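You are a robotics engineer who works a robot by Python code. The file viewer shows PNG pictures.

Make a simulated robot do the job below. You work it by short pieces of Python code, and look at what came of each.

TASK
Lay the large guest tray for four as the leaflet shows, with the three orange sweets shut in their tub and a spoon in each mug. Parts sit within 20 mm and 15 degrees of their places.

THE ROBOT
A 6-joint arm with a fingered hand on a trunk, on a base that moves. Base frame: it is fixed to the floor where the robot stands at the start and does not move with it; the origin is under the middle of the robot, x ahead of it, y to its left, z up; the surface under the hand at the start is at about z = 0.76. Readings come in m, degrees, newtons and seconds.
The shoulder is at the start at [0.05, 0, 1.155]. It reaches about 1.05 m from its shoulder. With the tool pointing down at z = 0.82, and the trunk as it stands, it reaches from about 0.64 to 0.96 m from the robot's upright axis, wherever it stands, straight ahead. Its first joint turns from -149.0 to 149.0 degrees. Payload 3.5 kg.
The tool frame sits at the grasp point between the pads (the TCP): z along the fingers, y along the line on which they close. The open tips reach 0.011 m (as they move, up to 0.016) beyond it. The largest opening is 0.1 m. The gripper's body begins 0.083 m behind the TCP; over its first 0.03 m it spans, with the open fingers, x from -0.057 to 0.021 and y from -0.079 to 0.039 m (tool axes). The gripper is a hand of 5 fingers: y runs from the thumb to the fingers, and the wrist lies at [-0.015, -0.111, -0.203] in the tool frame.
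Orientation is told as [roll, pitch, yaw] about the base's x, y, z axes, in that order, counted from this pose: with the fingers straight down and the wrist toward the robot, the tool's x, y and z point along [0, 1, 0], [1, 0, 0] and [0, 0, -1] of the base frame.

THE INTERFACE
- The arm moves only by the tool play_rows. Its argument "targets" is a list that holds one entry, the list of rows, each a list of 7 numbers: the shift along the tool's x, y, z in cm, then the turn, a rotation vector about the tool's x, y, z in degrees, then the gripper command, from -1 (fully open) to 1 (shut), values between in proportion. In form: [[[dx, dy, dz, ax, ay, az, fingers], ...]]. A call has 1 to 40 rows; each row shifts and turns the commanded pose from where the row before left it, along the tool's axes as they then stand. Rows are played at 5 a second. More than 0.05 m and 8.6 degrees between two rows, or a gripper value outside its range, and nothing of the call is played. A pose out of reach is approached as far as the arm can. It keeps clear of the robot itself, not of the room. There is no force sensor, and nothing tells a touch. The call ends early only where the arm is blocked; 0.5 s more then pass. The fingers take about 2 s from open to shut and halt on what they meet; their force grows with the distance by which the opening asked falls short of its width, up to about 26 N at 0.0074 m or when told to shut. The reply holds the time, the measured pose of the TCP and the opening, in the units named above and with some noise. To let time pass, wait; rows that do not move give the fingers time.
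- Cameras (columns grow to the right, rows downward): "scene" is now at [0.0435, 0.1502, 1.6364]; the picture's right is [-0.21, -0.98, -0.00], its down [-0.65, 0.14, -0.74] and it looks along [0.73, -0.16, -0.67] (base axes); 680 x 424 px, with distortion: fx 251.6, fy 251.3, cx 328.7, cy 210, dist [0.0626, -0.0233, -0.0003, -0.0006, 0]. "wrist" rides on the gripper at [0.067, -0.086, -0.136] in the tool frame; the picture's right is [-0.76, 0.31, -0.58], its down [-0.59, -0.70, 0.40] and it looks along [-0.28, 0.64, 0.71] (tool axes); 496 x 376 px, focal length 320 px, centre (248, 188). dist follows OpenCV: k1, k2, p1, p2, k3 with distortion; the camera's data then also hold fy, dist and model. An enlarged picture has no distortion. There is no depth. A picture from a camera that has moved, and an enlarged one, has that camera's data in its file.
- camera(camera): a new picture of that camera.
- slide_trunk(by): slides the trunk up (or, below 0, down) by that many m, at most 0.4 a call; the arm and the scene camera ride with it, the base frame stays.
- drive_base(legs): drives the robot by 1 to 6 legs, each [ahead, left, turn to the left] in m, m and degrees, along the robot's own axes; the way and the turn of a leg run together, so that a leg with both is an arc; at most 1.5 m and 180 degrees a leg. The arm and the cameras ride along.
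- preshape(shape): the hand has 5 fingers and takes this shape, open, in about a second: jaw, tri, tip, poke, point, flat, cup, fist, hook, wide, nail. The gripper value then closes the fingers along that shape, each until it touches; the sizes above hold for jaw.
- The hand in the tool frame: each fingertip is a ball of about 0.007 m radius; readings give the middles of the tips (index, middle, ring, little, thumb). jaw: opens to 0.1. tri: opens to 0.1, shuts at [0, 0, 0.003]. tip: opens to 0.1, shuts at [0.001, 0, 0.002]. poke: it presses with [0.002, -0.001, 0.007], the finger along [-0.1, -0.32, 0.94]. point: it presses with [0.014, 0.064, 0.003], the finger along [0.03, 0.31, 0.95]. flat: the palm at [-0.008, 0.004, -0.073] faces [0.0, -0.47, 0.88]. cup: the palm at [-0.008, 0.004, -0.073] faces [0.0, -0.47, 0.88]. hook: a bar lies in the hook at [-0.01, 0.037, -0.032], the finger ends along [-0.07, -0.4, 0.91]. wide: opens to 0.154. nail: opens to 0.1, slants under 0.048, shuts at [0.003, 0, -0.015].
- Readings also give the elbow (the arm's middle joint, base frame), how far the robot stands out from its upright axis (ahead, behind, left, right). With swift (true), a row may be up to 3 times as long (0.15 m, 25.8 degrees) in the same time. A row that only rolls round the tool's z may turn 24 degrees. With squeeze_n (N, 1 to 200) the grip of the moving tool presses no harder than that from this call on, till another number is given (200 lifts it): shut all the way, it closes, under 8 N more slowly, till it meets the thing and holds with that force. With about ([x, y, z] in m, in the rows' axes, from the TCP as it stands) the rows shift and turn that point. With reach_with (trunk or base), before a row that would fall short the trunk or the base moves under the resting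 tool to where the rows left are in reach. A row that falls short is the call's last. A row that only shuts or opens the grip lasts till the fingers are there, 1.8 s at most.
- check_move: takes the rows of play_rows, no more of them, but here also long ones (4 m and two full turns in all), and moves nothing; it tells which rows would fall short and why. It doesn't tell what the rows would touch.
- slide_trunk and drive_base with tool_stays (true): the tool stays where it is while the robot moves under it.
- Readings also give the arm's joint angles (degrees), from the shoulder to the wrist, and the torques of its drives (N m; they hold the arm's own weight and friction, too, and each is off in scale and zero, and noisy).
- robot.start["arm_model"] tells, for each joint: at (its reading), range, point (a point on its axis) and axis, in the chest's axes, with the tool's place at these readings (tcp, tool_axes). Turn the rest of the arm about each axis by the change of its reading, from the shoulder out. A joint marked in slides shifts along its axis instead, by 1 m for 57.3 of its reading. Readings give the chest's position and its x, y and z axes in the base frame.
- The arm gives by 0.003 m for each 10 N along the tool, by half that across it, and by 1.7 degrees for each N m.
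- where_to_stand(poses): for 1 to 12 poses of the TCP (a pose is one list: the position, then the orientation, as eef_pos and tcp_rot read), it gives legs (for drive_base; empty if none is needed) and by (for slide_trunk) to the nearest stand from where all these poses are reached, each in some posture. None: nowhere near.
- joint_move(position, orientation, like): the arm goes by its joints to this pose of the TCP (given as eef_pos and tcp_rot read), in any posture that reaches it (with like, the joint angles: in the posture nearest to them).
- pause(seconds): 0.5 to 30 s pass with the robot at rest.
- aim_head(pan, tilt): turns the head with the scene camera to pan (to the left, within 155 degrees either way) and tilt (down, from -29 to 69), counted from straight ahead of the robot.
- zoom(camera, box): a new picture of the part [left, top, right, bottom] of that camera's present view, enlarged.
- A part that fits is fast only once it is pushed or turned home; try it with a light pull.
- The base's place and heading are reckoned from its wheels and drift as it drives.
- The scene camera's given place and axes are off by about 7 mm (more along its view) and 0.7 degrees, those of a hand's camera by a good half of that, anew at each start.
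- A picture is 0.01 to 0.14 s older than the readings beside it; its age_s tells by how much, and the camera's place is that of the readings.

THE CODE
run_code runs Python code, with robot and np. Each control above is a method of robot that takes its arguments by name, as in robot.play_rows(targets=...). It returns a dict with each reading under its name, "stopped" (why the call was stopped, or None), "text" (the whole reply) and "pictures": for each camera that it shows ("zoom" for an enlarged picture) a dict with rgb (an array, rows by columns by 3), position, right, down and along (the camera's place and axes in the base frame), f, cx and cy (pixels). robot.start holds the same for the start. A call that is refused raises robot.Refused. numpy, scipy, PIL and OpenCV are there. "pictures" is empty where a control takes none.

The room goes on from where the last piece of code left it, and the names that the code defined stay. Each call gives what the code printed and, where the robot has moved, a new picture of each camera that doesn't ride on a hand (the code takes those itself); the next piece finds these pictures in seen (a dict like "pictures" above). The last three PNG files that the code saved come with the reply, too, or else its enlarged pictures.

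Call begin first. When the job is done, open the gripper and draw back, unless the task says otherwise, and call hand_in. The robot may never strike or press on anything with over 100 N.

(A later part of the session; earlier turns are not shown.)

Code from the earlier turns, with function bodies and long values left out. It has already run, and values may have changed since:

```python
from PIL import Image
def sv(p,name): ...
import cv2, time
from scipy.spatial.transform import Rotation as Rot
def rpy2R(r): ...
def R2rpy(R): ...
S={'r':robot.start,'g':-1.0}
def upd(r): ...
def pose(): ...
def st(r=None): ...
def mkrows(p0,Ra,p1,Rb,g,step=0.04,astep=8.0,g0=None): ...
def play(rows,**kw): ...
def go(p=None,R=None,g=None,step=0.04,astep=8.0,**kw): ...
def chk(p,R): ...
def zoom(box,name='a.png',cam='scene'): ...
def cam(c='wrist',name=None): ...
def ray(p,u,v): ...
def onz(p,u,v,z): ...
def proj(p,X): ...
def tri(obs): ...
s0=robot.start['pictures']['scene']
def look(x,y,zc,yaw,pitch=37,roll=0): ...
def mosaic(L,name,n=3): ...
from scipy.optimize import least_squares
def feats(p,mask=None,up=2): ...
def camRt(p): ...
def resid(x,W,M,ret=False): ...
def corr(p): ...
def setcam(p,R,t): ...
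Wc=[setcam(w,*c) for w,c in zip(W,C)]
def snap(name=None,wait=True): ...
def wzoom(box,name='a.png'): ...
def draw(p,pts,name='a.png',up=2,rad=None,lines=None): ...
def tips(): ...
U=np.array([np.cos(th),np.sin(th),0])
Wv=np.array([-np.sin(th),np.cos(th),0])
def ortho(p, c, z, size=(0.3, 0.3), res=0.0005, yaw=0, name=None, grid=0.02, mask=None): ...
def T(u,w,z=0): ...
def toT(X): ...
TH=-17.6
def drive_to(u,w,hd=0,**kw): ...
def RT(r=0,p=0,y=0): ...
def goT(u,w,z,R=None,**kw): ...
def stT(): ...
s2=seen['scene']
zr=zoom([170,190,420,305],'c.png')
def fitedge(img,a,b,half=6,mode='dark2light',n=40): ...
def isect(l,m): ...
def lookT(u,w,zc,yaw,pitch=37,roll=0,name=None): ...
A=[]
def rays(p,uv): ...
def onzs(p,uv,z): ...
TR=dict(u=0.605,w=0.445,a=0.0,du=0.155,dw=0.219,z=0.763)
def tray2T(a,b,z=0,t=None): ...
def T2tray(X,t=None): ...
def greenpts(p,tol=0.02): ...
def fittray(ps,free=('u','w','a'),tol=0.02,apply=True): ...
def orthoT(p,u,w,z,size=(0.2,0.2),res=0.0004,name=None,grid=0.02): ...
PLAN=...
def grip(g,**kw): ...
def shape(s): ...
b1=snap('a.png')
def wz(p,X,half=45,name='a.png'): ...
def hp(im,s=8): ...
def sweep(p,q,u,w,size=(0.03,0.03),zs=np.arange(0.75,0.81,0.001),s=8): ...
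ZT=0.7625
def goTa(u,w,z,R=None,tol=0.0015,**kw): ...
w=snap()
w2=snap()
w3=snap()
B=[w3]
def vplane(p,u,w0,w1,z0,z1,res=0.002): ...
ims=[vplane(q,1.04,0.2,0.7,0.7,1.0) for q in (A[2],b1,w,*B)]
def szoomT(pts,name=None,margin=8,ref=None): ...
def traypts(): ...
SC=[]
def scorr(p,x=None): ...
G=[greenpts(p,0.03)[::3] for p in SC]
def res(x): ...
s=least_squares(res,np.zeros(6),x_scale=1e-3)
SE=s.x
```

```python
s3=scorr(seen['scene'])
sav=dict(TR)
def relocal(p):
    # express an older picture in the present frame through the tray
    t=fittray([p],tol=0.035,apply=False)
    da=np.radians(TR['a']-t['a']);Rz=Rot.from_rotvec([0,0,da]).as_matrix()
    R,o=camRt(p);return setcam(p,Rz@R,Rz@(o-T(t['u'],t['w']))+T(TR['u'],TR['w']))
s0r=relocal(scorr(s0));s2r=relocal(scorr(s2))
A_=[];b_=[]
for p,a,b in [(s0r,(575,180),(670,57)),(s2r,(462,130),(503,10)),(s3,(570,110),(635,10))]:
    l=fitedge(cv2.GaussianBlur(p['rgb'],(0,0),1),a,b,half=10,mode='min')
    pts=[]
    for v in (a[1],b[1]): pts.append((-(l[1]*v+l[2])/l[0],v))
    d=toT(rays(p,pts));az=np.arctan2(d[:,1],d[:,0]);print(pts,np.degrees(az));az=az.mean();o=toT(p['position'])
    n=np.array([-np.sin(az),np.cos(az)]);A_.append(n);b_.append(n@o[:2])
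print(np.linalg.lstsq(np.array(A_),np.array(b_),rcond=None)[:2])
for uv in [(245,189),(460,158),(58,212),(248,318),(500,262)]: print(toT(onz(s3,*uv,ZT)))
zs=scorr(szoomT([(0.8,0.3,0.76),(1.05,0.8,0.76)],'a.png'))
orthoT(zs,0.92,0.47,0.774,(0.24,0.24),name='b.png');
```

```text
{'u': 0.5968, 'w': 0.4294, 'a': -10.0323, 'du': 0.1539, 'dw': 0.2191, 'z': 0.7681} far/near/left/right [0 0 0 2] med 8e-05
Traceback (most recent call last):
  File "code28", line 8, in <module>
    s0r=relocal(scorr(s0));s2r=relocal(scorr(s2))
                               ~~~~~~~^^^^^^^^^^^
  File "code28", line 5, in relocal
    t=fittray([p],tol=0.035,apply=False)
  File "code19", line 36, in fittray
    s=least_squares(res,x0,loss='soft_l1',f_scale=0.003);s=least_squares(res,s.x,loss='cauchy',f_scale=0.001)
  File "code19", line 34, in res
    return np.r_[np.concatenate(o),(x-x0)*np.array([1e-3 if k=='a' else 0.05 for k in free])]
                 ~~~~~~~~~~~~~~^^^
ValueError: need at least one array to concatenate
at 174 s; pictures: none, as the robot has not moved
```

```python
def shiftcam(p,t):
    da=np.radians(TR['a']-t['a']);Rz=Rot.from_rotvec([0,0,da]).as_matrix()
    R,o=camRt(p);return setcam(p,Rz@R,Rz@(o-T(t['u'],t['w']))+T(TR['u'],TR['w']))
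t0=fittray([Wc[4],Wc[5],Wc[7],Wc[8]],tol=0.035,apply=False); t2=fittray([scorr(zr)],tol=0.035,apply=False)
s0r=shiftcam(scorr(s0),t0);s2r=shiftcam(scorr(s2),t2)
Wr=[shiftcam(q,t0) for q in Wc]
A_=[];b_=[]
for p,a,b in [(s0r,(575,180),(665,63)),(s2r,(462,130),(503,10)),(s3,(570,110),(635,10))]:
    l=fitedge(cv2.GaussianBlur(p['rgb'],(0,0),1),a,b,half=10,mode='min')
    pts=[]
    for v in (a[1],b[1]): pts.append((-(l[1]*v+l[2])/l[0],v))
    d=toT(rays(p,pts));az=np.arctan2(d[:,1],d[:,0]);print(pts,np.degrees(az));az=az.mean();o=toT(p['position'])
    n=np.array([-np.sin(az),np.cos(az)]);A_.append(n);b_.append(n@o[:2])
print(np.linalg.lstsq(np.array(A_),np.array(b_),rcond=None)[:2])
for uv in [(245,189),(460,158),(58,212),(248,318),(500,262)]: print(toT(onz(s3,*uv,ZT)))
zs=scorr(szoomT([(0.8,0.3,0.76),(1.05,0.8,0.76)],'a.png'))
orthoT(zs,0.92,0.47,0.774,(0.24,0.24),name='b.png');
```

```text
{'u': 0.6024, 'w': 0.4461, 'a': 0.6359, 'du': 0.1539, 'dw': 0.2191, 'z': 0.7681} far/near/left/right [1135    0    0 1575] med 0.00067
{'u': 0.5997, 'w': 0.4527, 'a': 0.9382, 'du': 0.1539, 'dw': 0.2191, 'z': 0.7681} far/near/left/right [318   0 333 274] med 0.00085
[(np.float64(574.5338484688331), 180), (np.float64(663.9527572664363), 63)] [-42.6717 -42.7012]
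[(np.float64(456.6916600797239), 130), (np.float64(500.19452070053944), 10)] [-41.8375 -41.823 ]
[(np.float64(565.8687408352469), 110), (np.float64(635.9050201346232), 10)] [-53.4542 -53.4789]
(array([ 1.0466, -0.8083]), array([0.]))
[1.0106 0.8174 0.7625]
[ 1.0504 -0.3517  0.7625]
[0.9996 1.6219 0.7625]
[0.3724 0.7769 0.7625]
[ 0.4214 -0.1701  0.7625]
at 174 s; pictures: a.png, b.png
```

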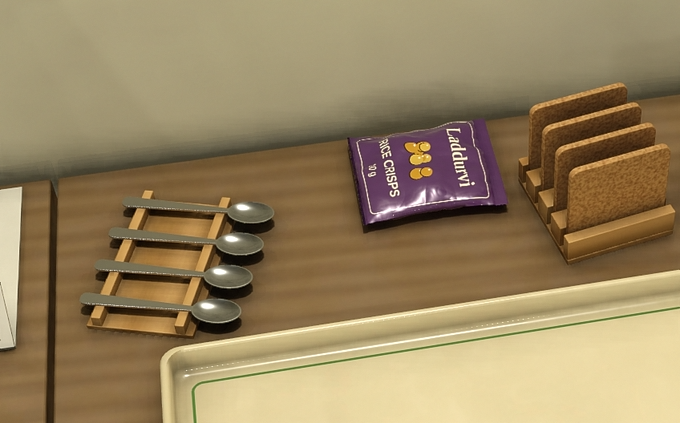

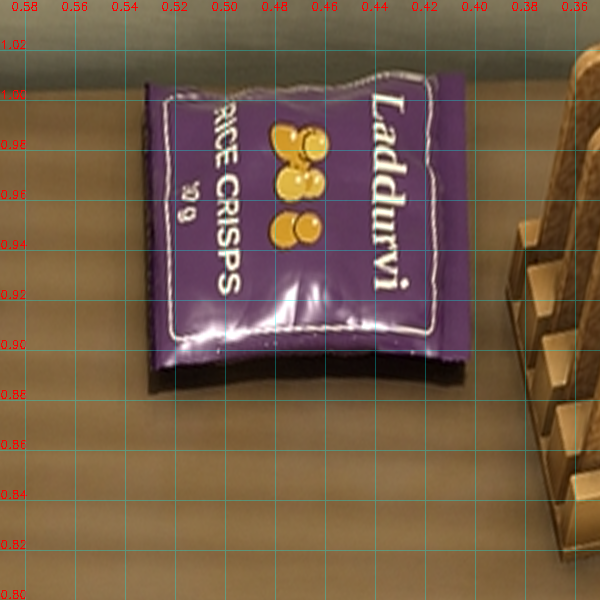

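```python
goT(0.75,0.35,1.05,RT(0,0,0)); shape('tri'); grip(0.6)
goT(0.93,0.468,0.90,RT(0,-5,0)); goTa(0.945,0.468,0.83,RT(0,-5,0)); stT()
w=snap(); orthoT(w,0.92,0.47,0.774,(0.24,0.24),name='b.png');
def tq(): return S['r']['joint torques']
for z in (0.81,0.802,0.799,0.797,0.795):
    goT(0.945,0.468,z,RT(0,-5,0)); print(z,toT(pose()[0]),tq(),np.round(np.array(S['r']['fingertips'])[[0,1,4]]*1000).tolist())
w=snap('a.png')
```

```text
T [0.9441 0.4685 0.8305] rpy [ 0.2 -5.1 -0. ] open 0.0181 J [-3.4, 80.3, 0.0, 17.2, -3.4, -38.2, 5.4] stop None t 183.5
0.81 [0.9447 0.4675 0.8084] [-1.79, 19.1, -0.73, -6.79, -0.35, 1.06, -0.03] [[8.0, 18.0, 4.0], [-8.0, 17.0, 5.0], [-0.0, -18.0, 3.0]]
0.802 [0.9449 0.4693 0.8034] [-1.17, 17.57, -0.94, -6.62, -0.24, 0.94, -0.05] [[8.0, 18.0, 4.0], [-8.0, 17.0, 5.0], [-0.0, -18.0, 3.0]]
0.799 [0.9442 0.4689 0.8015] [-1.27, 13.39, -1.39, -5.02, -0.35, 0.29, -0.22] [[8.0, 18.0, 4.0], [-8.0, 17.0, 5.0], [0.0, -16.0, 2.0]]
0.797 [0.9447 0.4688 0.8014] [-1.19, 6.31, -1.24, -0.84, -0.65, -0.18, -0.22] [[8.0, 18.0, 4.0], [-8.0, 17.0, 5.0], [0.0, -16.0, 2.0]]
0.795 [0.9431 0.468  0.8017] [-0.01, -1.43, -1.25, 3.4, -0.95, -0.95, -0.44] [[8.0, 18.0, 4.0], [-8.0, 17.0, 5.0], [1.0, -16.0, 2.0]]
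at 188 s; pictures: scene, b.png, a.png
```

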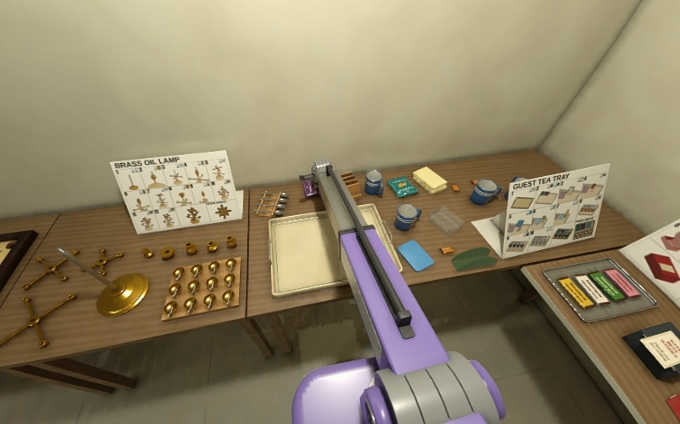

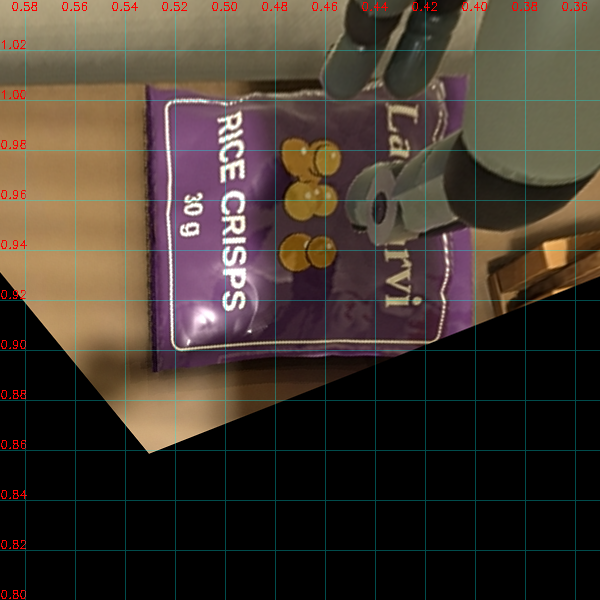

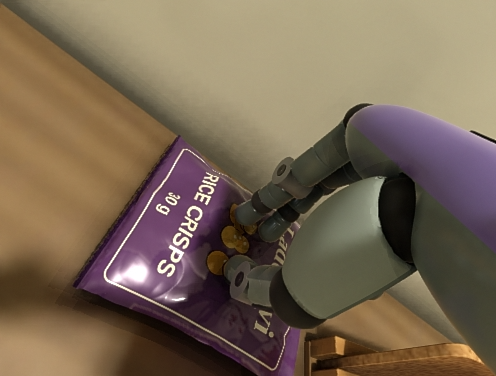

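```python
def rel(du=0,dw=0,dz=0,g=None,step=0.04,rot=None,**kw):
    p0,Ra=pose(); Rb=Ra if rot is None else Rot.from_rotvec(rot,degrees=True).as_matrix()@Ra
    return play(mkrows(p0,Ra,p0+T(du,dw,dz),Rb,S['g'] if g is None else g,step),**kw)
stT()
rel(); print(tq()); stT()
rel(dz=0.004); print(tq()); stT()
```

```text
T [0.9432 0.4678 0.8032] rpy [ 0.3 -4.7  0.2] open 0.0194 J [-3.3, 78.2, 0.0, 17.8, -3.0, -36.7, 5.0] stop None t 187.7
[0.56, -4.14, -1.0, 1.24, -1.29, -1.36, -0.55]
T [0.9459 0.4677 0.8017] rpy [ 0.3 -4.7  0.2] open 0.0198 J [-3.3, 78.3, 0.0, 17.8, -3.1, -36.8, 5.1] stop None t 188.5
[0.13, 0.15, -0.9, -0.95, -1.17, -1.17, -0.45]
T [0.9456 0.4673 0.8028] rpy [ 0.2 -4.8  0.2] open 0.0185 J [-3.3, 78.3, 0.0, 17.8, -3.3, -36.7, 5.2] stop None t 189.2
at 189 s; pictures: scene
```

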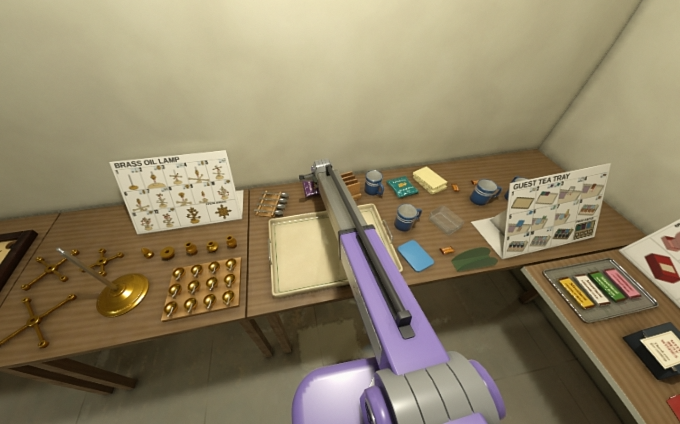

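```python
for i in range(5):
    rel(dz=0.003); print(tq(),toT(pose()[0]))
    if tq()[1]>11: break
```

```text
[1.3, 4.02, -1.27, -3.61, -0.97, -0.86, -0.49] [0.9458 0.4677 0.803 ]
[-0.18, 8.05, -1.48, -5.84, -0.8, -0.46, -0.37] [0.9473 0.4694 0.8028]
[-0.93, 12.81, -1.12, -7.21, -0.62, 0.13, -0.25] [0.9471 0.4691 0.8031]
at 191 s; pictures: scene
```

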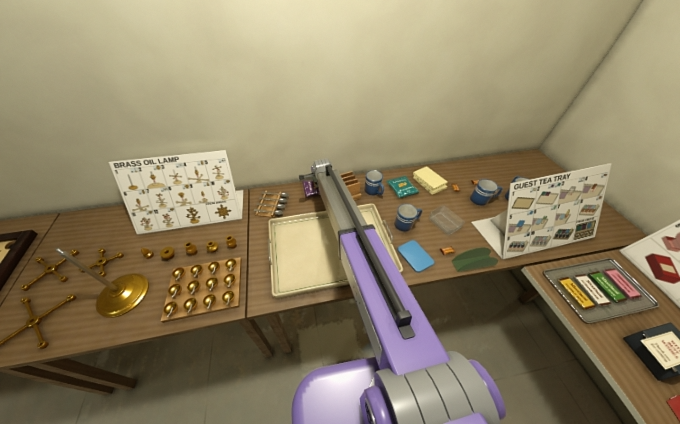

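```python
rel(du=-0.072,dw=0.014,step=0.008); print(tq()); stT()
rel(dz=0.06,step=0.02)
# from here on keep track of the commanded pose
def sync(n=3):
    P=[];Rs=[]
    for i in range(n):
        r=upd(robot.pause(seconds=0.5)); p,R=pose(); P.append(p);Rs.append(R)
    S['c']=(np.mean(P,0),Rot.from_matrix(np.array(Rs)).mean().as_matrix())
def play(rows,**kw):
    for i in range(0,len(rows),40):
        ch=rows[i:i+40]
        r=upd(robot.play_rows(targets=[ch],**kw))
        S['g']=ch[-1][6]
        p,R=S['c'];p=p.copy()
        for q in ch:
            p=p+R@np.array(q[:3])/100;R=R@Rot.from_rotvec(q[3:6],degrees=True).as_matrix()
        S['c']=(p,R)
        err=np.linalg.norm(p-pose()[0])
        if r['stopped'] or err>0.02:
            print('STOPPED',r['stopped'],'err',round(err,4)); print(r['text'][:300]); S['c']=pose()
            raise RuntimeError('stopped')
    return r
def go(p=None,R=None,g=None,step=0.04,astep=8.0,**kw):
    p0,Ra=S['c']
    p=p0 if p is None else np.array(p,float)
    if R is None: R=Ra
    elif np.shape(R)==(3,): R=rpy2R(R)
    return play(mkrows(p0,Ra,p,R,S['g'] if g is None else g,step,astep),**kw)
def rel(du=0,dw=0,dz=0,g=None,step=0.04,rot=None,**kw):
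    p0,Ra=S['c']; Rb=Ra if rot is None else Rot.from_rotvec(rot,degrees=True).as_matrix()@Ra
    return go(p0+T(du,dw,dz),Rb,g,step,**kw)
def dev(): return np.round(toT(pose()[0]-S['c'][0])*1000,1)
sync()
goT(0.84,0.47,0.93,RT(0,25,0)); shape('wide'); sync()
w=snap(); orthoT(w,0.88,0.48,0.774,(0.24,0.24),name='b.png'); stT(); print(dev())
```

```text
[-1.54, 17.37, -0.9, -7.78, -0.26, 0.8, -0.07]
T [0.8731 0.4805 0.7985] rpy [-0.1 -5.   0.4] open 0.0189 J [-4.9, 76.9, 0.0, 13.7, -5.6, -35.0, 8.0] stop None t 193.8
T [0.8374 0.47   0.9308] rpy [ 0.1 25.1 -0.3] open 0.1526 J [-3.6, 90.6, 0.0, 17.0, -0.6, -78.6, 4.0] stop None t 200.7
[0.  0.  0.1]
at 201 s; pictures: scene, b.png
```

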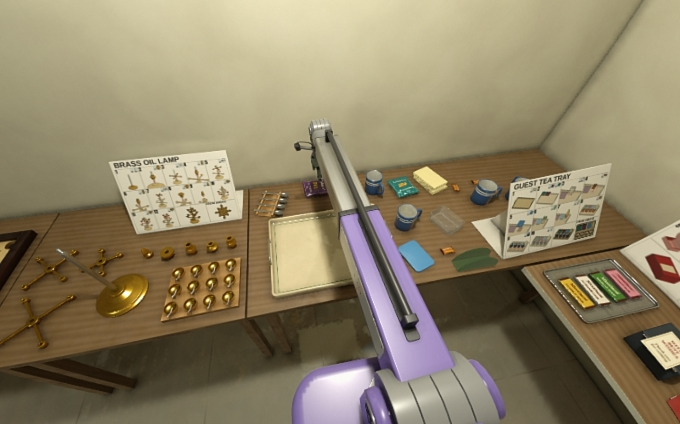

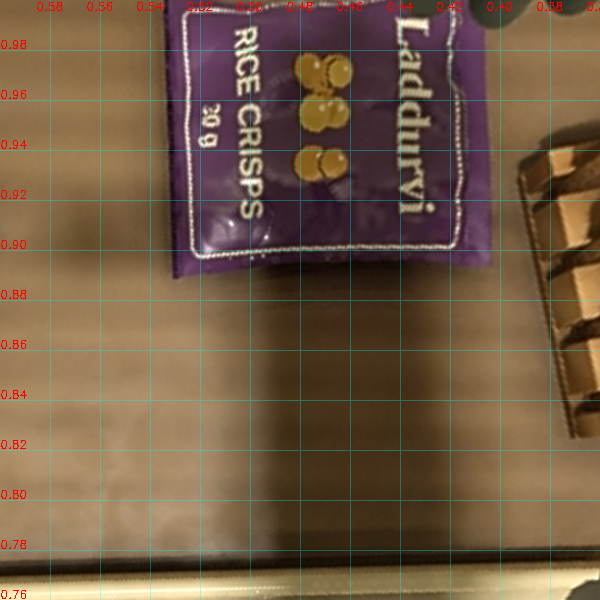

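```python
def vpl(p,u,w0,w1,z0,z1,res=0.004,a=1.8):
    ww,zz=np.meshgrid(np.arange(w1,w0,-res),np.arange(z1,z0,-res))
    X=(u-(ww-0.47)*np.tan(np.radians(a)))[...,None]*U+ww[...,None]*Wv+zz[...,None]*np.array([0,0,1.])
    uv=proj(p,X.reshape(-1,3)).reshape(*ww.shape,2).astype(np.float32)
    g=np.log(p['rgb'].astype(np.float32).mean(2)+5)
    g=cv2.remap(g,uv[...,0],uv[...,1],cv2.INTER_LINEAR,borderMode=cv2.BORDER_REPLICATE)
    return (cv2.GaussianBlur(g,(0,0),2)-cv2.GaussianBlur(g,(0,0),8))[12:-12,12:-12]
for reg in [(0.2,0.8,0.88,1.35),(0.0,0.75,0.85,1.1),(0.8,1.4,1.05,1.4)]:
  for p,q in [(s0r,s3),(s2r,s3),(s0r,s2r)]:
    us=np.arange(0.96,1.14,0.004)
    sc=[np.corrcoef(vpl(p,u,*reg).ravel(),vpl(q,u,*reg).ravel())[0,1] for u in us]
    print(reg,round(us[np.argmax(sc)],3),round(max(sc),2))
mosaic([np.repeat(np.clip(vpl(p,1.04,0.0,0.8,0.85,1.35)*6000+128,0,255).astype(np.uint8)[...,None],3,2) for p in (s0r,s2r,s3)],'a.png')
```

```text
(0.2, 0.8, 0.88, 1.35) 1.028 0.89
(0.2, 0.8, 0.88, 1.35) 1.028 0.86
(0.2, 0.8, 0.88, 1.35) 1.036 0.9
(0.0, 0.75, 0.85, 1.1) 1.028 0.86
(0.0, 0.75, 0.85, 1.1) 1.036 0.82
(0.0, 0.75, 0.85, 1.1) 1.036 0.91
(0.8, 1.4, 1.05, 1.4) 1.036 0.92
(0.8, 1.4, 1.05, 1.4) 1.024 0.89
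(0.8, 1.4, 1.05, 1.4) 1.048 0.91
at 201 s; pictures: a.png
```

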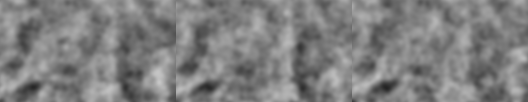

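```python
def drv(u,w,hd=0,**kw):
    r=drive_to(u,w,hd,**kw); sync(2); return r
drv(0.035,0.406)
goT(0.90,0.472,0.90,RT(0,5,1.5),g=-0.62)
w=snap(); a=orthoT(w,0.92,0.47,0.774,(0.24,0.24))
goT(0.935,0.472,0.83,RT(0,0,1.5))
w=snap(); b=orthoT(w,0.92,0.47,0.774,(0.24,0.24)); mosaic([a,b],'a.png',2); stT(); print(toT(tips()))
```

```text
base T [0.0374 0.4046] -0.09999999999999787 None
T [0.9358 0.4737 0.8297] rpy [0.2 0.1 1.8] open 0.1244 J [-3.7, 80.8, 0.0, 15.4, -1.5, -43.8, 2.8] stop None t 205.9
[[1.0043 0.4818 0.8372]
 [1.0061 0.465  0.8338]
 [1.0065 0.4478 0.836 ]
 [1.0018 0.4311 0.8588]
 [0.8644 0.4715 0.8329]]
at 206 s; pictures: scene, a.png
```

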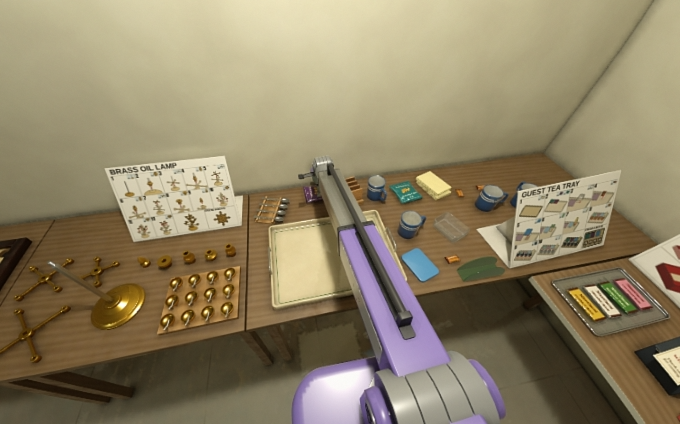

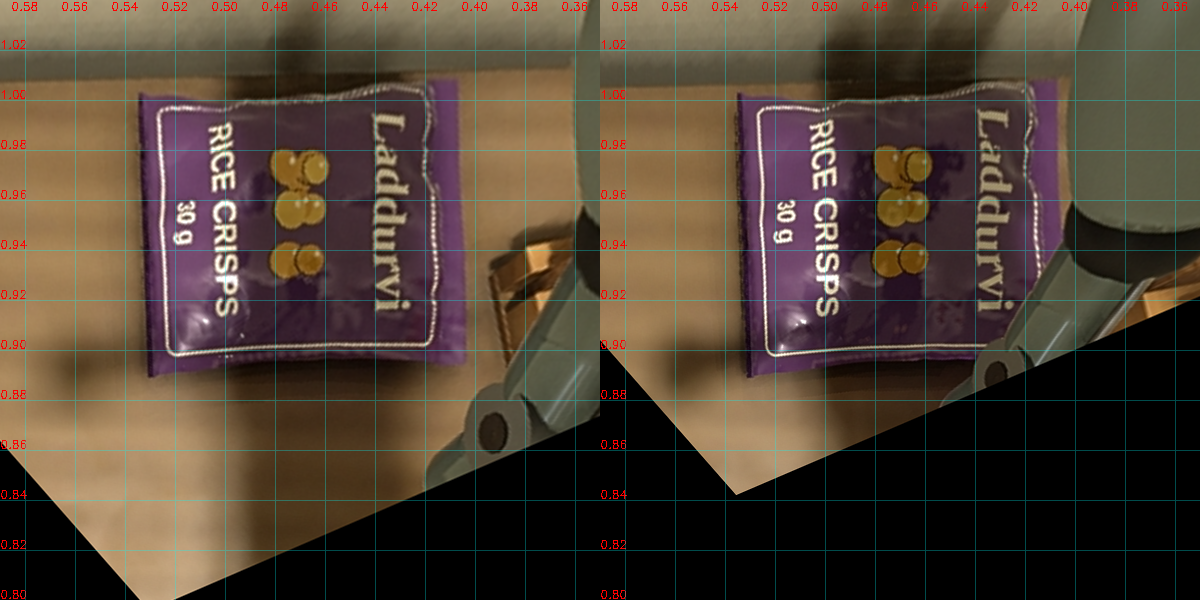

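```python
goT(0.942,0.472,0.81,RT(0,0,2.2)); print(dev(),tq())
for z in (0.795,0.785,0.778,0.7745):
    goT(0.942,0.472,z,RT(0,0,2.2),step=0.01); print(z,dev(),tq())
    if dev()[2]>3: break
else:
    r=grip(1,squeeze_n=6); print(r['opening'],np.round(np.array(r['fingertips'])*1000).tolist(),dev(),tq())
w=snap('a.png')
```

```text
[1.1 0.8 1.2] [-2.13, 18.56, -0.95, -6.36, -0.37, 1.01, -0.01]
0.795 [ 0.3 -0.1  0.3] [-1.85, 18.34, -1.21, -7.0, -0.38, 1.0, -0.04]
0.785 [ 1.4  0.6 -0.5] [-1.84, 17.59, -0.86, -7.64, -0.29, 0.91, -0.08]
0.778 [-0.6 -0.6  0.3] [-1.61, 18.26, -0.98, -8.26, -0.27, 0.92, -0.11]
0.7745 [1.  0.9 0.8] [-0.99, 17.82, -1.23, -7.97, -0.22, 0.98, -0.14]
0.1059 [[6.0, 59.0, -2.0], [-11.0, 61.0, 2.0], [-28.0, 62.0, -1.0], [-44.0, 50.0, -19.0], [1.0, -62.0, 1.0]] [1.  0.8 1.3] [-1.56, 17.91, -0.68, -7.23, -0.16, 0.85, -0.12]
at 211 s; pictures: scene, a.png
```

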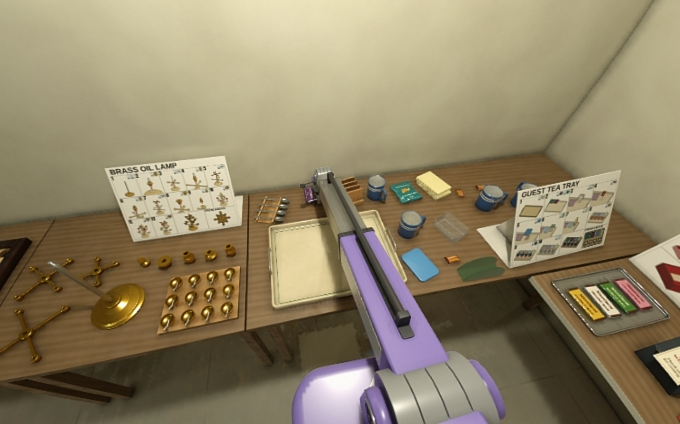

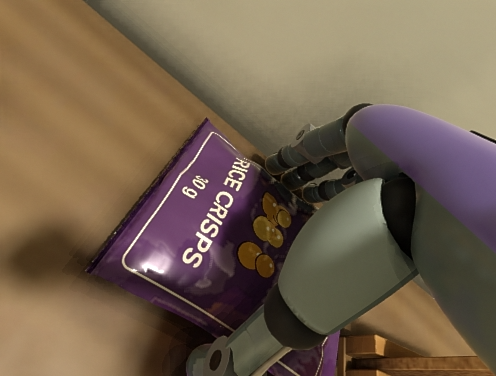

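```python
def ft(): return np.round(np.array(S['r']['fingertips'])*1000).astype(int).tolist()
rel(du=-0.004,dz=0.02,step=0.005); a=snap(); print(S['r']['opening'],ft())
rel(du=-0.05,dw=0.02,dz=0.04,step=0.015); b=snap(); print(S['r']['opening'],ft())
mosaic([a,b],'a.png',2)
```

```text
0.0805 [[6, 49, 2], [-11, 42, 5], [-28, 45, 0], [-44, 52, -20], [0, -43, 2]]
0.0672 [[6, 58, -1], [-12, 14, 4], [-28, 12, 1], [-43, 33, -12], [0, -46, 3]]
at 215 s; pictures: scene, a.png
```

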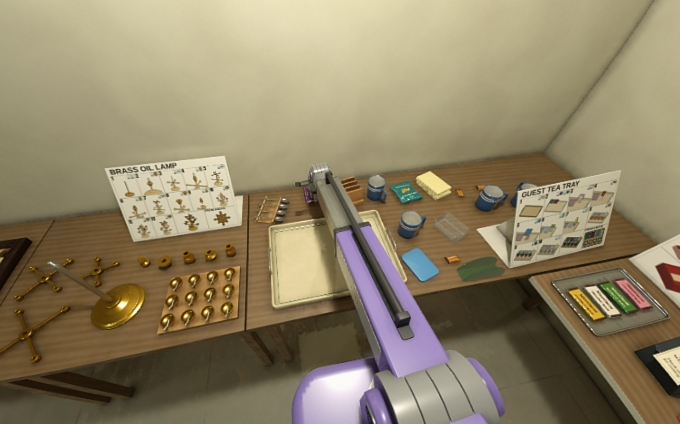

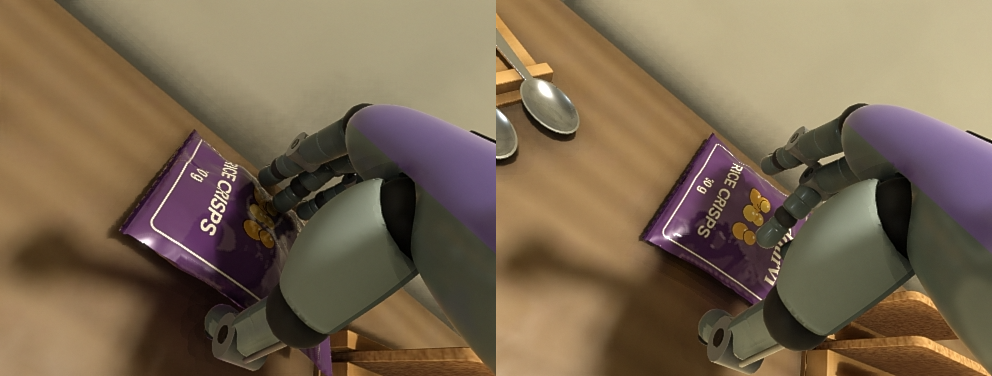

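```python
grip(-0.6,squeeze_n=200)
goT(0.90,0.472,0.88,RT(0,5,2))
w=snap(); a=orthoT(w,0.92,0.47,0.774,(0.24,0.24),name='a.png')
```

```text
at 221 s; pictures: scene, a.png
```

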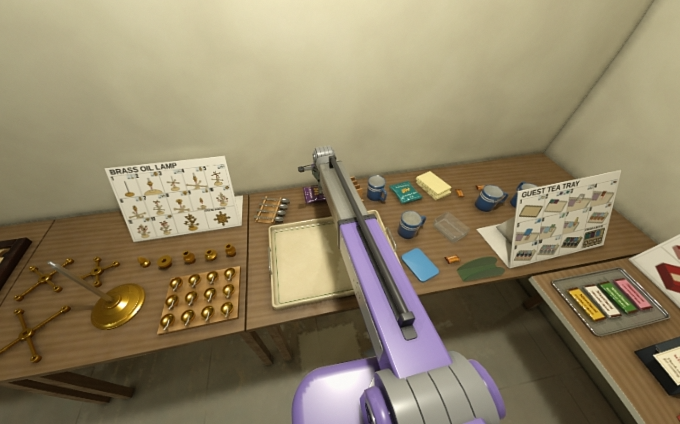

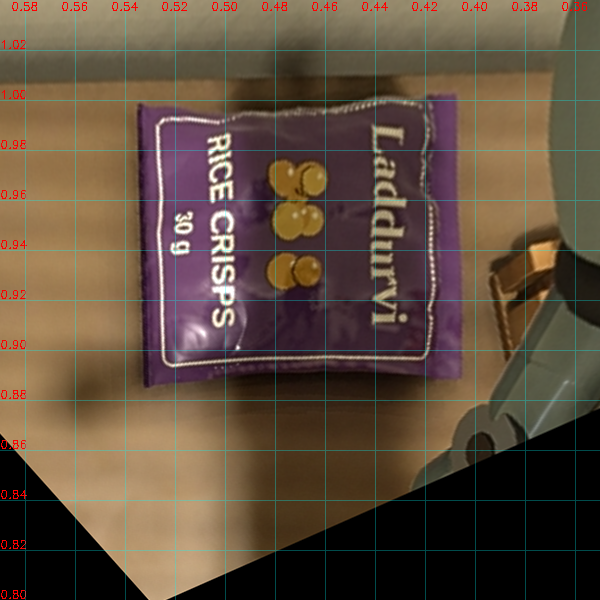

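```python
def touchdown(zmin,step=0.0015,thr=2.2,verbose=True):
    base=[tq()[1]];b5=[tq()[5]]
    while toT(S['c'][0])[2]-step>zmin-1e-6:
        rel(dz=-step);d=np.median(base)-tq()[1]
        if verbose: print('z',round(S['c'][0][2],4),'dev',dev(),'dT2',round(d,1),'dT6',round(np.median(b5)-tq()[5],2))
        if d>thr: return True
        if d<1: base.append(tq()[1]);b5.append(tq()[5])
    return False
goT(0.940,0.473,0.82,RT(0,0,1.7),g=-0.55); goT(0.940,0.473,0.779,step=0.01); print(ft())
touchdown(0.764)
r=grip(1,squeeze_n=8); print(r['opening'],ft(),dev(),tq())
rel(du=-0.05,dw=0.01,dz=0.001,step=0.01); print(S['r']['opening'],ft(),dev(),tq())
a=snap()
rel(dz=0.015,step=0.003); b=snap(); print(S['r']['opening'],ft())
mosaic([a,b],'a.png',2)
```

```text
[[6, 66, -5], [-12, 67, -1], [-27, 67, -6], [-43, 63, -27], [0, -68, -2]]
z 0.7775 dev [ 1.2 -0.2 -0.8] dT2 0.3 dT6 -0.02
z 0.776 dev [ 0.  -0.8 -1.2] dT2 0.5 dT6 0.0
z 0.7745 dev [ 1.2  1.2 -1.4] dT2 0.1 dT6 0.04
z 0.773 dev [ 0.8 -0.1 -1.5] dT2 -0.4 dT6 0.04
z 0.7715 dev [ 0.9 -0.2  0.1] dT2 -0.1 dT6 -0.02
z 0.77 dev [ 0.4 -1.8 -0.1] dT2 0.3 dT6 0.03
z 0.7685 dev [ 0.  -1.2 -0.9] dT2 -0.1 dT6 0.03
z 0.767 dev [0.8 0.3 1.2] dT2 0.1 dT6 0.05
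z 0.7655 dev [ 0.1 -1.  -0.6] dT2 0.2 dT6 0.11
z 0.764 dev [-0.1 -1.2  0.7] dT2 1.8 dT6 0.38
0.1151 [[6, 61, -4], [-11, 64, 1], [-28, 60, 0], [-44, 54, -22], [1, -68, -2]] [ 1.3 -0.7  2.3] [-1.59, 13.41, -0.46, -7.38, -0.42, -0.08, -0.06]
0.1107 [[6, 63, -3], [-11, 61, 2], [-28, 64, -2], [-44, 53, -20], [0, -61, 0]] [ 1.9 -0.6  2.4] [-2.91, 11.76, -1.14, -8.62, -0.17, 0.08, -0.04]
0.1097 [[6, 63, -3], [-11, 61, 2], [-28, 62, -2], [-44, 53, -20], [0, -62, 1]]
at 233 s; pictures: scene, a.png
```

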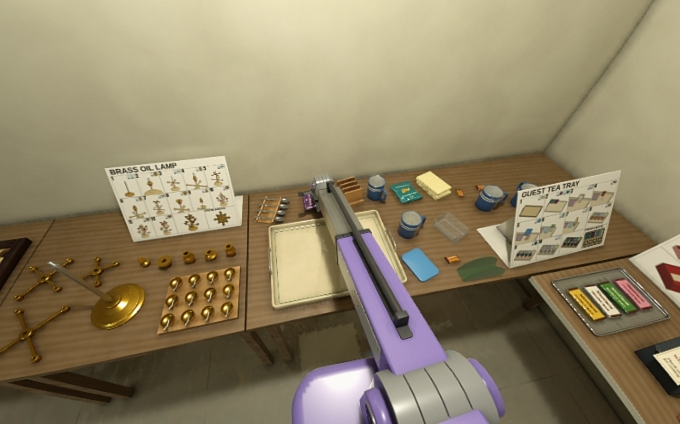

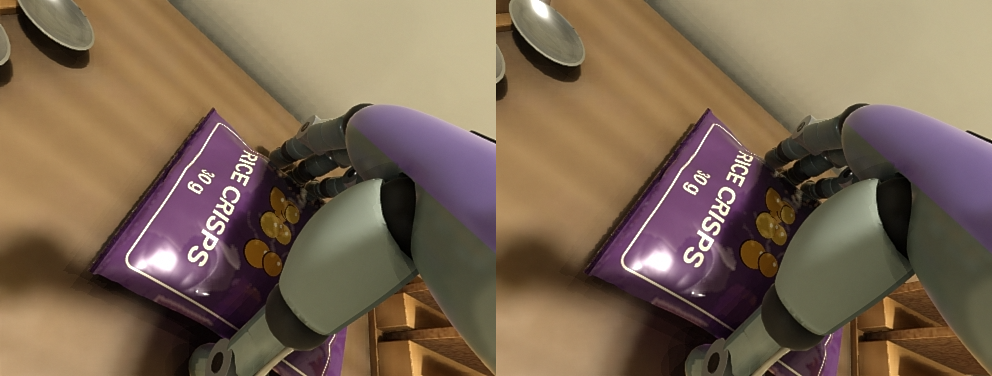

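```python
ZT=0.760
rel(dz=0.06,dw=0.01,step=0.01); print(S['r']['opening'])
goT(0.72,0.50,0.86,step=0.02)
w=snap(); fittray([w]); 
goT(0.68,0.50,0.85,RT(0,0,91.5),step=0.02,astep=6); stT(); print(ft())
w=snap('b.png'); fittray([w],apply=False)
orthoT(w,0.68,0.50,0.85+0.009,(0.2,0.2),name='a.png');
```

```text
0.1094
{'u': 0.5977, 'w': 0.4589, 'a': 1.5764, 'du': 0.1539, 'dw': 0.2191, 'z': 0.7681} far/near/left/right [680   0   0   0] med 0.00066
T [0.6806 0.499  0.8485] rpy [-0.1  0.2 91.6] open 0.109 J [1.7, 80.5, 0.0, 8.0, 37.0, -84.2, -98.4] stop None t 241.4
[[7, 61, -4], [-11, 60, 2], [-28, 61, -1], [-44, 53, -20], [-1, -62, 2]]
{'u': 0.5799, 'w': 0.4598, 'a': 1.6383, 'du': 0.1539, 'dw': 0.2191, 'z': 0.7681} far/near/left/right [  6   0 395   0] med 0.0007
at 242 s; pictures: scene, b.png, a.png
```

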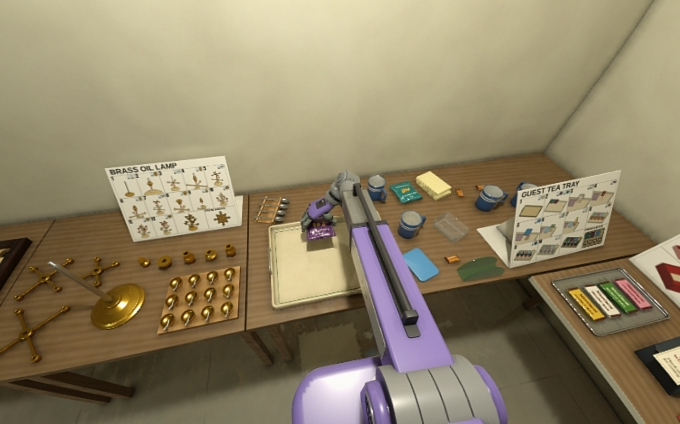

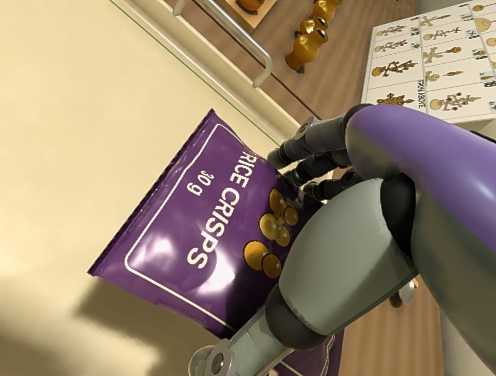

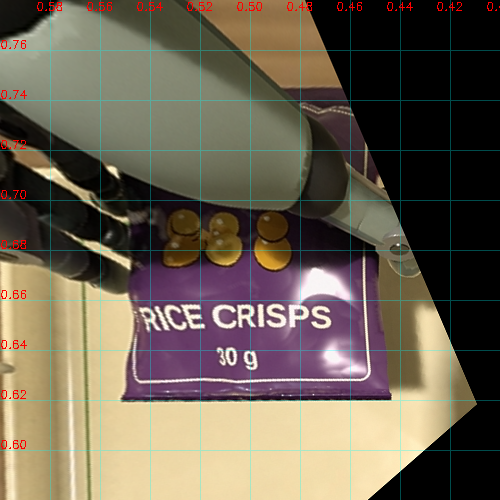

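```python
tg=tray2T(0.0825,0.039); print(tg)
goT(tg[0]-0.0025,tg[1]+0.002,0.80,RT(0,0,92.5),step=0.015); goT(tg[0]-0.0025,tg[1]+0.002,0.78,step=0.007)
touchdown(0.769,thr=1.8)
rel(dz=0.002)
r=grip(-0.68); print(r['opening'],ft())
rel(dz=0.05,step=0.01); rel(dz=0.08)
goT(0.62,0.50,0.95,RT(0,25,0))
w=snap('b.png'); fittray([w])
def plan_overlay(p,z,name='a.png',c=(0,0),size=(0.38,0.52),res=0.0006,items=None):
    ct=tray2T(*c);im=ortho(p,T(ct[0],ct[1])[:2],z,size,res,TH+TR['a']).copy();nh,nw=im.shape[:2]
    def px(a,b): return (int(round(nw/2-(b-c[1])/res)),int(round(nh/2-(a-c[0])/res)))
    SZ=dict(teal=(.127,.112),purple=(.127,.112),tub=(.125,.09),holder=(.15,.046),c1=(.09,.09),c2=(.09,.09),c3=(.09,.09),c4=(.09,.09))
    for k,(a,b) in PLAN.items():
        if items and k not in items: continue
        da,db=SZ[k];cv2.rectangle(im,px(a+da/2,b+db/2),px(a-da/2,b-db/2),(255,0,0),1);cv2.drawMarker(im,px(a,b),(255,0,0),cv2.MARKER_CROSS,8)
    if name: Image.fromarray(im).save(name)
    return im
plan_overlay(w,0.781);
```

```text
[0.6791 0.5001 0.    ]
z 0.7785 dev [ 0.8 -2.1 -0. ] dT2 0.5 dT6 -0.02
z 0.777 dev [ 0.1 -0.8 -1.5] dT2 -0.4 dT6 0.06
z 0.7755 dev [-0.3 -1.7 -0.6] dT2 1.1 dT6 -0.11
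z 0.774 dev [-0.5 -2.1  0.6] dT2 3.1 dT6 -0.06
0.1296 [[6, 70, -9], [-11, 72, -6], [-28, 73, -9], [-44, 66, -31], [0, -74, -4]]
{'u': 0.5976, 'w': 0.4585, 'a': 1.4253, 'du': 0.1539, 'dw': 0.2191, 'z': 0.7681} far/near/left/right [406 115 533  26] med 0.00072
at 254 s; pictures: scene, b.png, a.png
```

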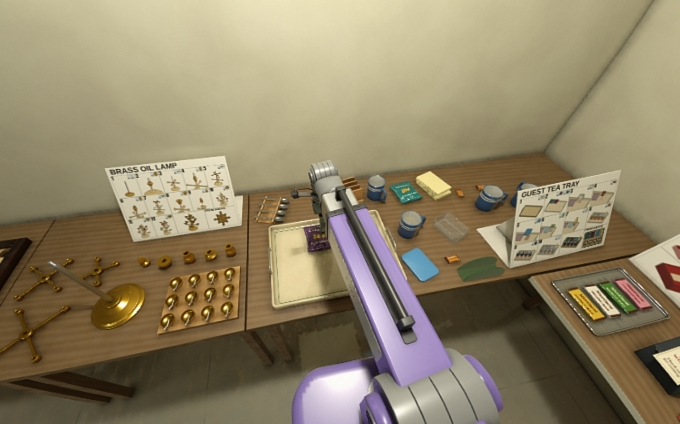

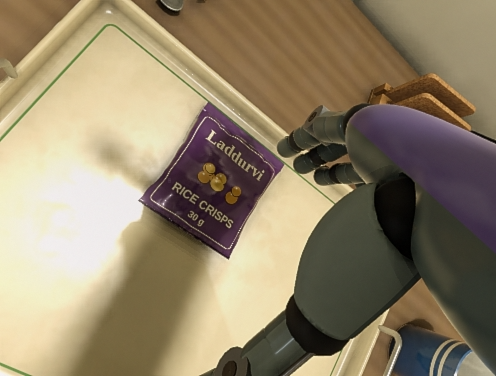

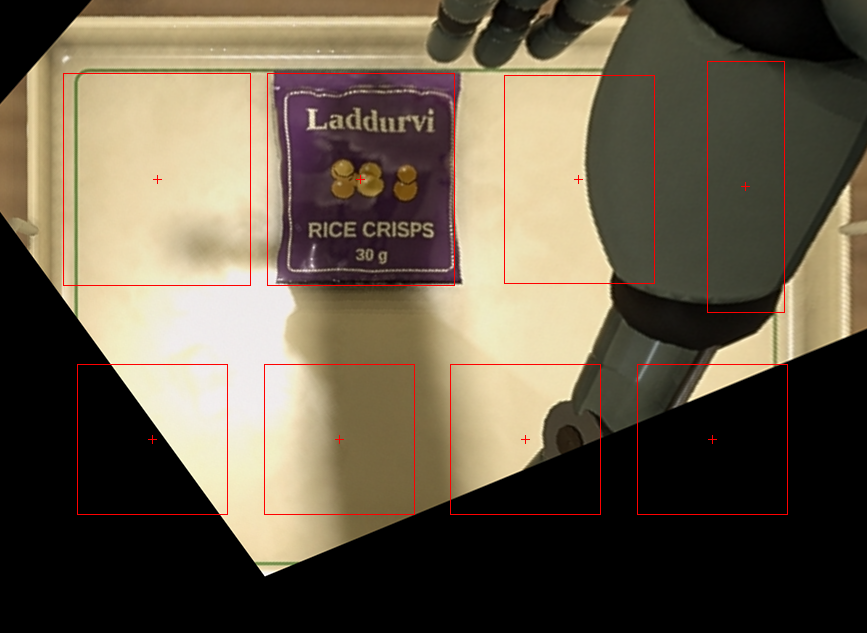

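```python
goT(0.70,0.35,0.97,RT(0,5,0),g=-0.85)
chk(T(0.88,0.047,0.762),RT(0,0,8))
goT(0.84,0.05,0.95,RT(0,5,8)); a=snap()
goT(0.875,0.047,0.85,RT(0,0,8)); b=snap(); stT()
mosaic([orthoT(q,0.88,0.045,0.776,(0.22,0.22)) for q in (a,b)],'a.png',2); print(ft())
```

```text
every row is in reach
fingertips at the last pose, as now bent (base frame): [[0.929, -0.228, 0.777], [0.928, -0.245, 0.773], [0.925, -0.262, 0.776], [0.916, -0.277, 0.799], [0.774, -0.208, 0.772]]
T [0.8767 0.0451 0.8477] rpy [0.1 0.  8. ] open 0.1427 J [29.9, 82.6, 0.0, 17.9, 27.0, -54.9, -48.2] stop None t 260.8
[[6, 77, -15], [-11, 78, -11], [-28, 78, -14], [-45, 72, -37], [1, -80, -9]]
at 261 s; pictures: scene, a.png
```

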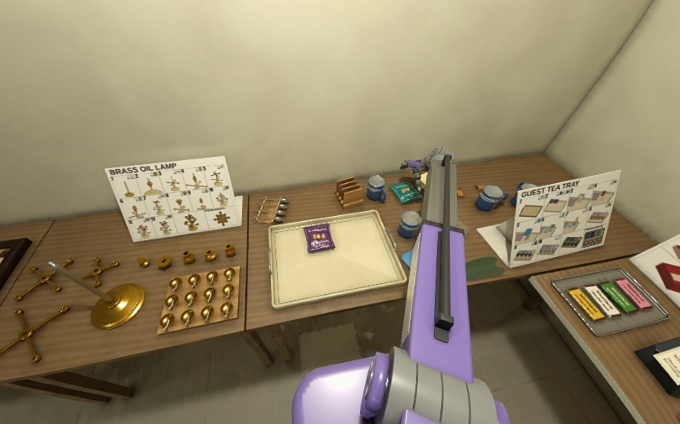

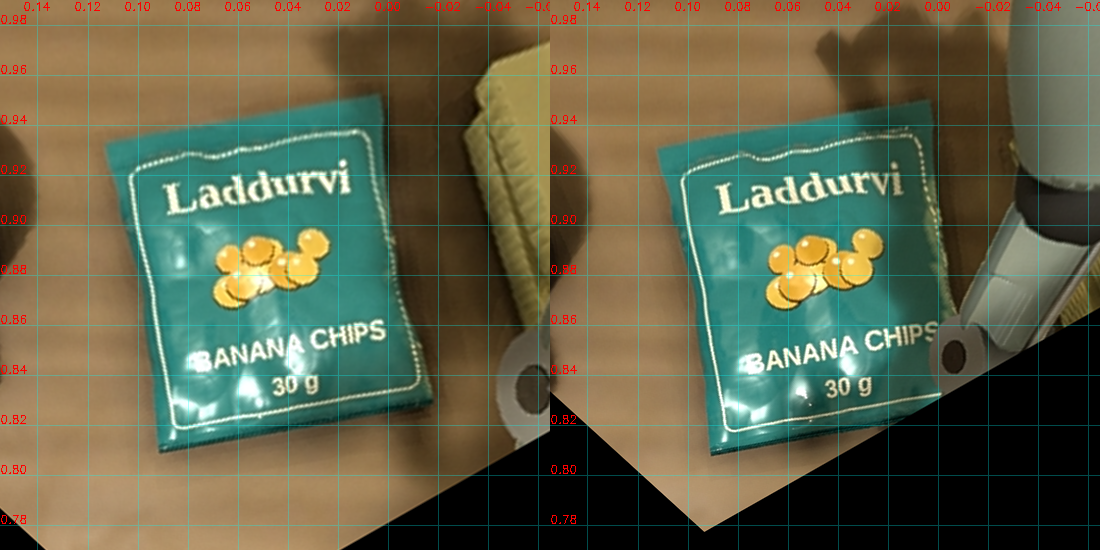

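```python
goT(0.8795,0.051,0.79,RT(0,0,9.8),step=0.015); goT(0.8795,0.051,0.769,step=0.007); print(dev())
touchdown(0.7625)
r=grip(1,squeeze_n=8); print(r['opening'],ft(),dev(),tq())
a=snap(); print(S['r']['opening'],ft(),dev(),tq())
rel(dz=0.02,step=0.003); b=snap(); print(S['r']['opening'],ft())
mosaic([a,b],'a.png',2)
```

```text
[ 1.2  0.4 -0.8]
z 0.7675 dev [ 1.3  0.8 -1.6] dT2 0.5 dT6 0.0
z 0.766 dev [ 0.1  0.9 -1.4] dT2 -0.6 dT6 0.06
z 0.7645 dev [ 1.2  0.2 -1. ] dT2 0.4 dT6 0.04
z 0.763 dev [-1.2  0.6 -2. ] dT2 0.2 dT6 0.07
0.128 [[7, 70, -9], [-10, 72, -5], [-28, 72, -9], [-44, 62, -27], [-1, -72, -5]] [-1.7  0.5 -2.1] [-2.54, 18.3, -0.89, -6.28, 0.28, 0.62, -0.1]
0.1261 [[7, 69, -8], [-11, 69, -4], [-28, 72, -9], [-43, 60, -25], [0, -73, -4]] [ 0.3 -0.6 -0.6] [-1.79, 17.05, -0.81, -7.05, 0.05, 0.54, -0.15]
0.1241 [[7, 69, -8], [-11, 68, -2], [-28, 70, -6], [-43, 58, -26], [0, -73, -3]]
at 270 s; pictures: scene, a.png
```

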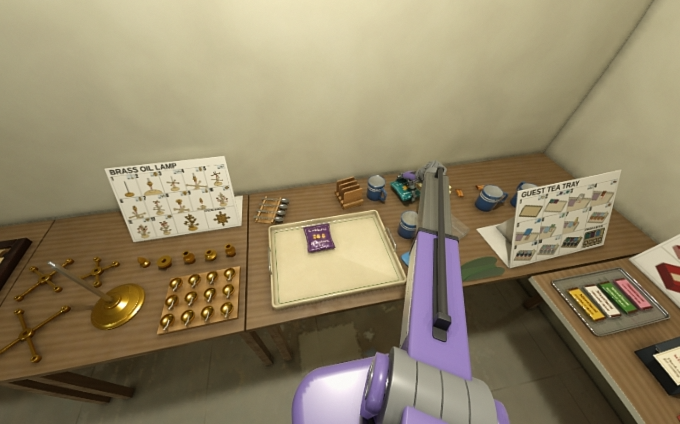

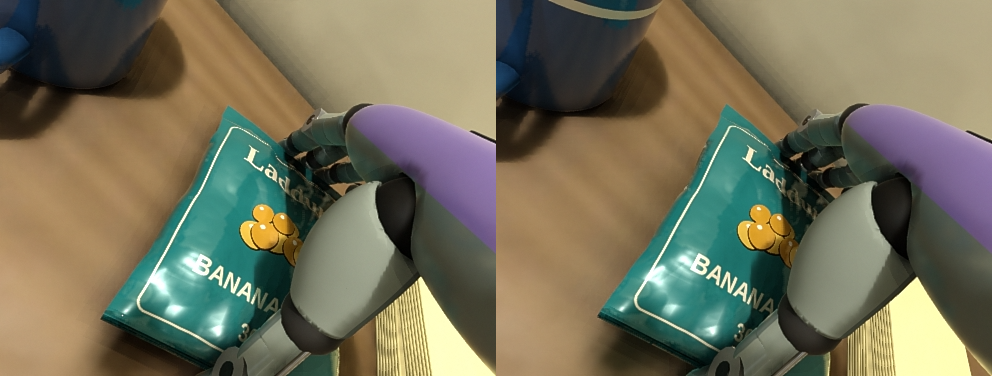

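```python
rel(dz=0.12,step=0.015); print(S['r']['opening'])
tg=tray2T(0.079,0.165); print(tg)
goT(0.72,0.40,0.90,RT(0,0,5),step=0.025); goT(tg[0],tg[1],0.85,RT(0,0,1.5),step=0.025); goT(tg[0],tg[1],0.81,step=0.015); stT(); print(ft())
w=snap('b.png'); fittray([w],apply=False)
plan_overlay(w,0.81+0.013,c=(0.08,0.14),size=(0.24,0.3),res=0.0004);
```

```text
0.1231
[0.6724 0.6254 0.    ]
T [0.6707 0.6261 0.8092] rpy [0.3 0.2 1.8] open 0.1247 J [-22.8, 74.5, 0.0, 3.1, -18.8, -41.0, 31.8] stop None t 279.9
[[6, 68, -8], [-11, 68, -3], [-27, 69, -6], [-43, 58, -26], [0, -72, -3]]
{'u': 0.5972, 'w': 0.4589, 'a': 1.5926, 'du': 0.1539, 'dw': 0.2191, 'z': 0.7681} far/near/left/right [186   0 518   0] med 0.00053
at 280 s; pictures: scene, b.png, a.png
```

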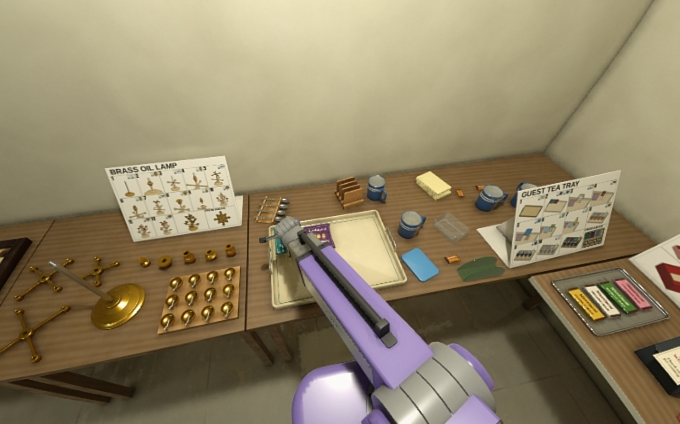

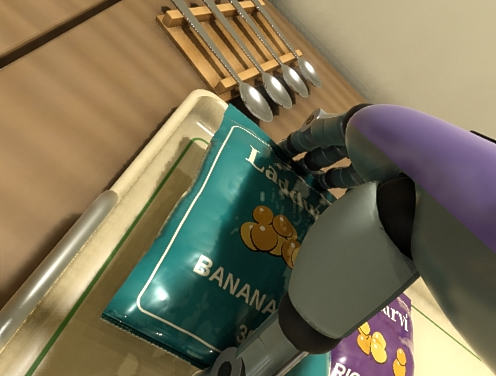

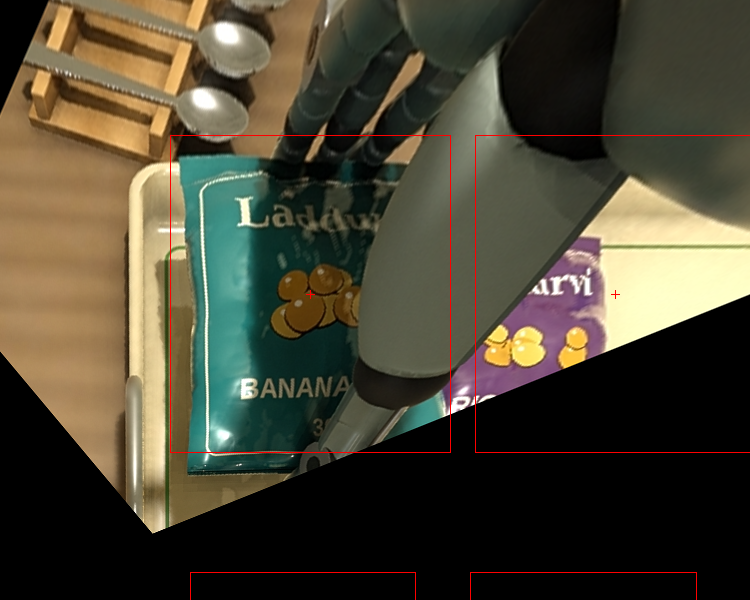

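```python
rel(du=0.004,dw=0.0035,rot=[0,0,-1]); p=toT(S['c'][0]); goT(p[0],p[1],0.779,step=0.007); print(dev(),tq())
touchdown(0.765,thr=1.6)
rel(dz=0.002)
r=grip(-0.74); print(r['opening'],ft(),dev())
rel(dz=0.04,step=0.006); rel(dz=0.08)
goT(0.68,0.56,0.97,RT(0,25,0))
w=snap('b.png'); fittray([w]); plan_overlay(w,0.782);
```

```text
[-1.3 -0.4 -1.7] [-1.47, 12.76, -1.45, -10.5, -0.59, 0.79, -0.11]
z 0.7775 dev [-0.5 -0.4 -2.8] dT2 -0.0 dT6 0.01
z 0.776 dev [-0.5 -0.8 -1. ] dT2 0.5 dT6 -0.01
z 0.7745 dev [-0.2 -0.2 -0.7] dT2 0.5 dT6 -0.12
z 0.773 dev [-0.1  0.5 -1.2] dT2 0.1 dT6 -0.06
z 0.7715 dev [-1.  -0.6 -1.4] dT2 0.4 dT6 0.2
z 0.77 dev [-0.8 -0.6 -0.4] dT2 2.3 dT6 0.44
0.1316 [[7, 73, -11], [-11, 74, -6], [-27, 75, -11], [-44, 67, -31], [-2, -74, -6]] [-0.7 -0.3 -2. ]
{'u': 0.598, 'w': 0.4604, 'a': 1.7981, 'du': 0.1539, 'dw': 0.2191, 'z': 0.7681} far/near/left/right [260   0 204   7] med 0.00088
at 292 s; pictures: scene, b.png, a.png
```

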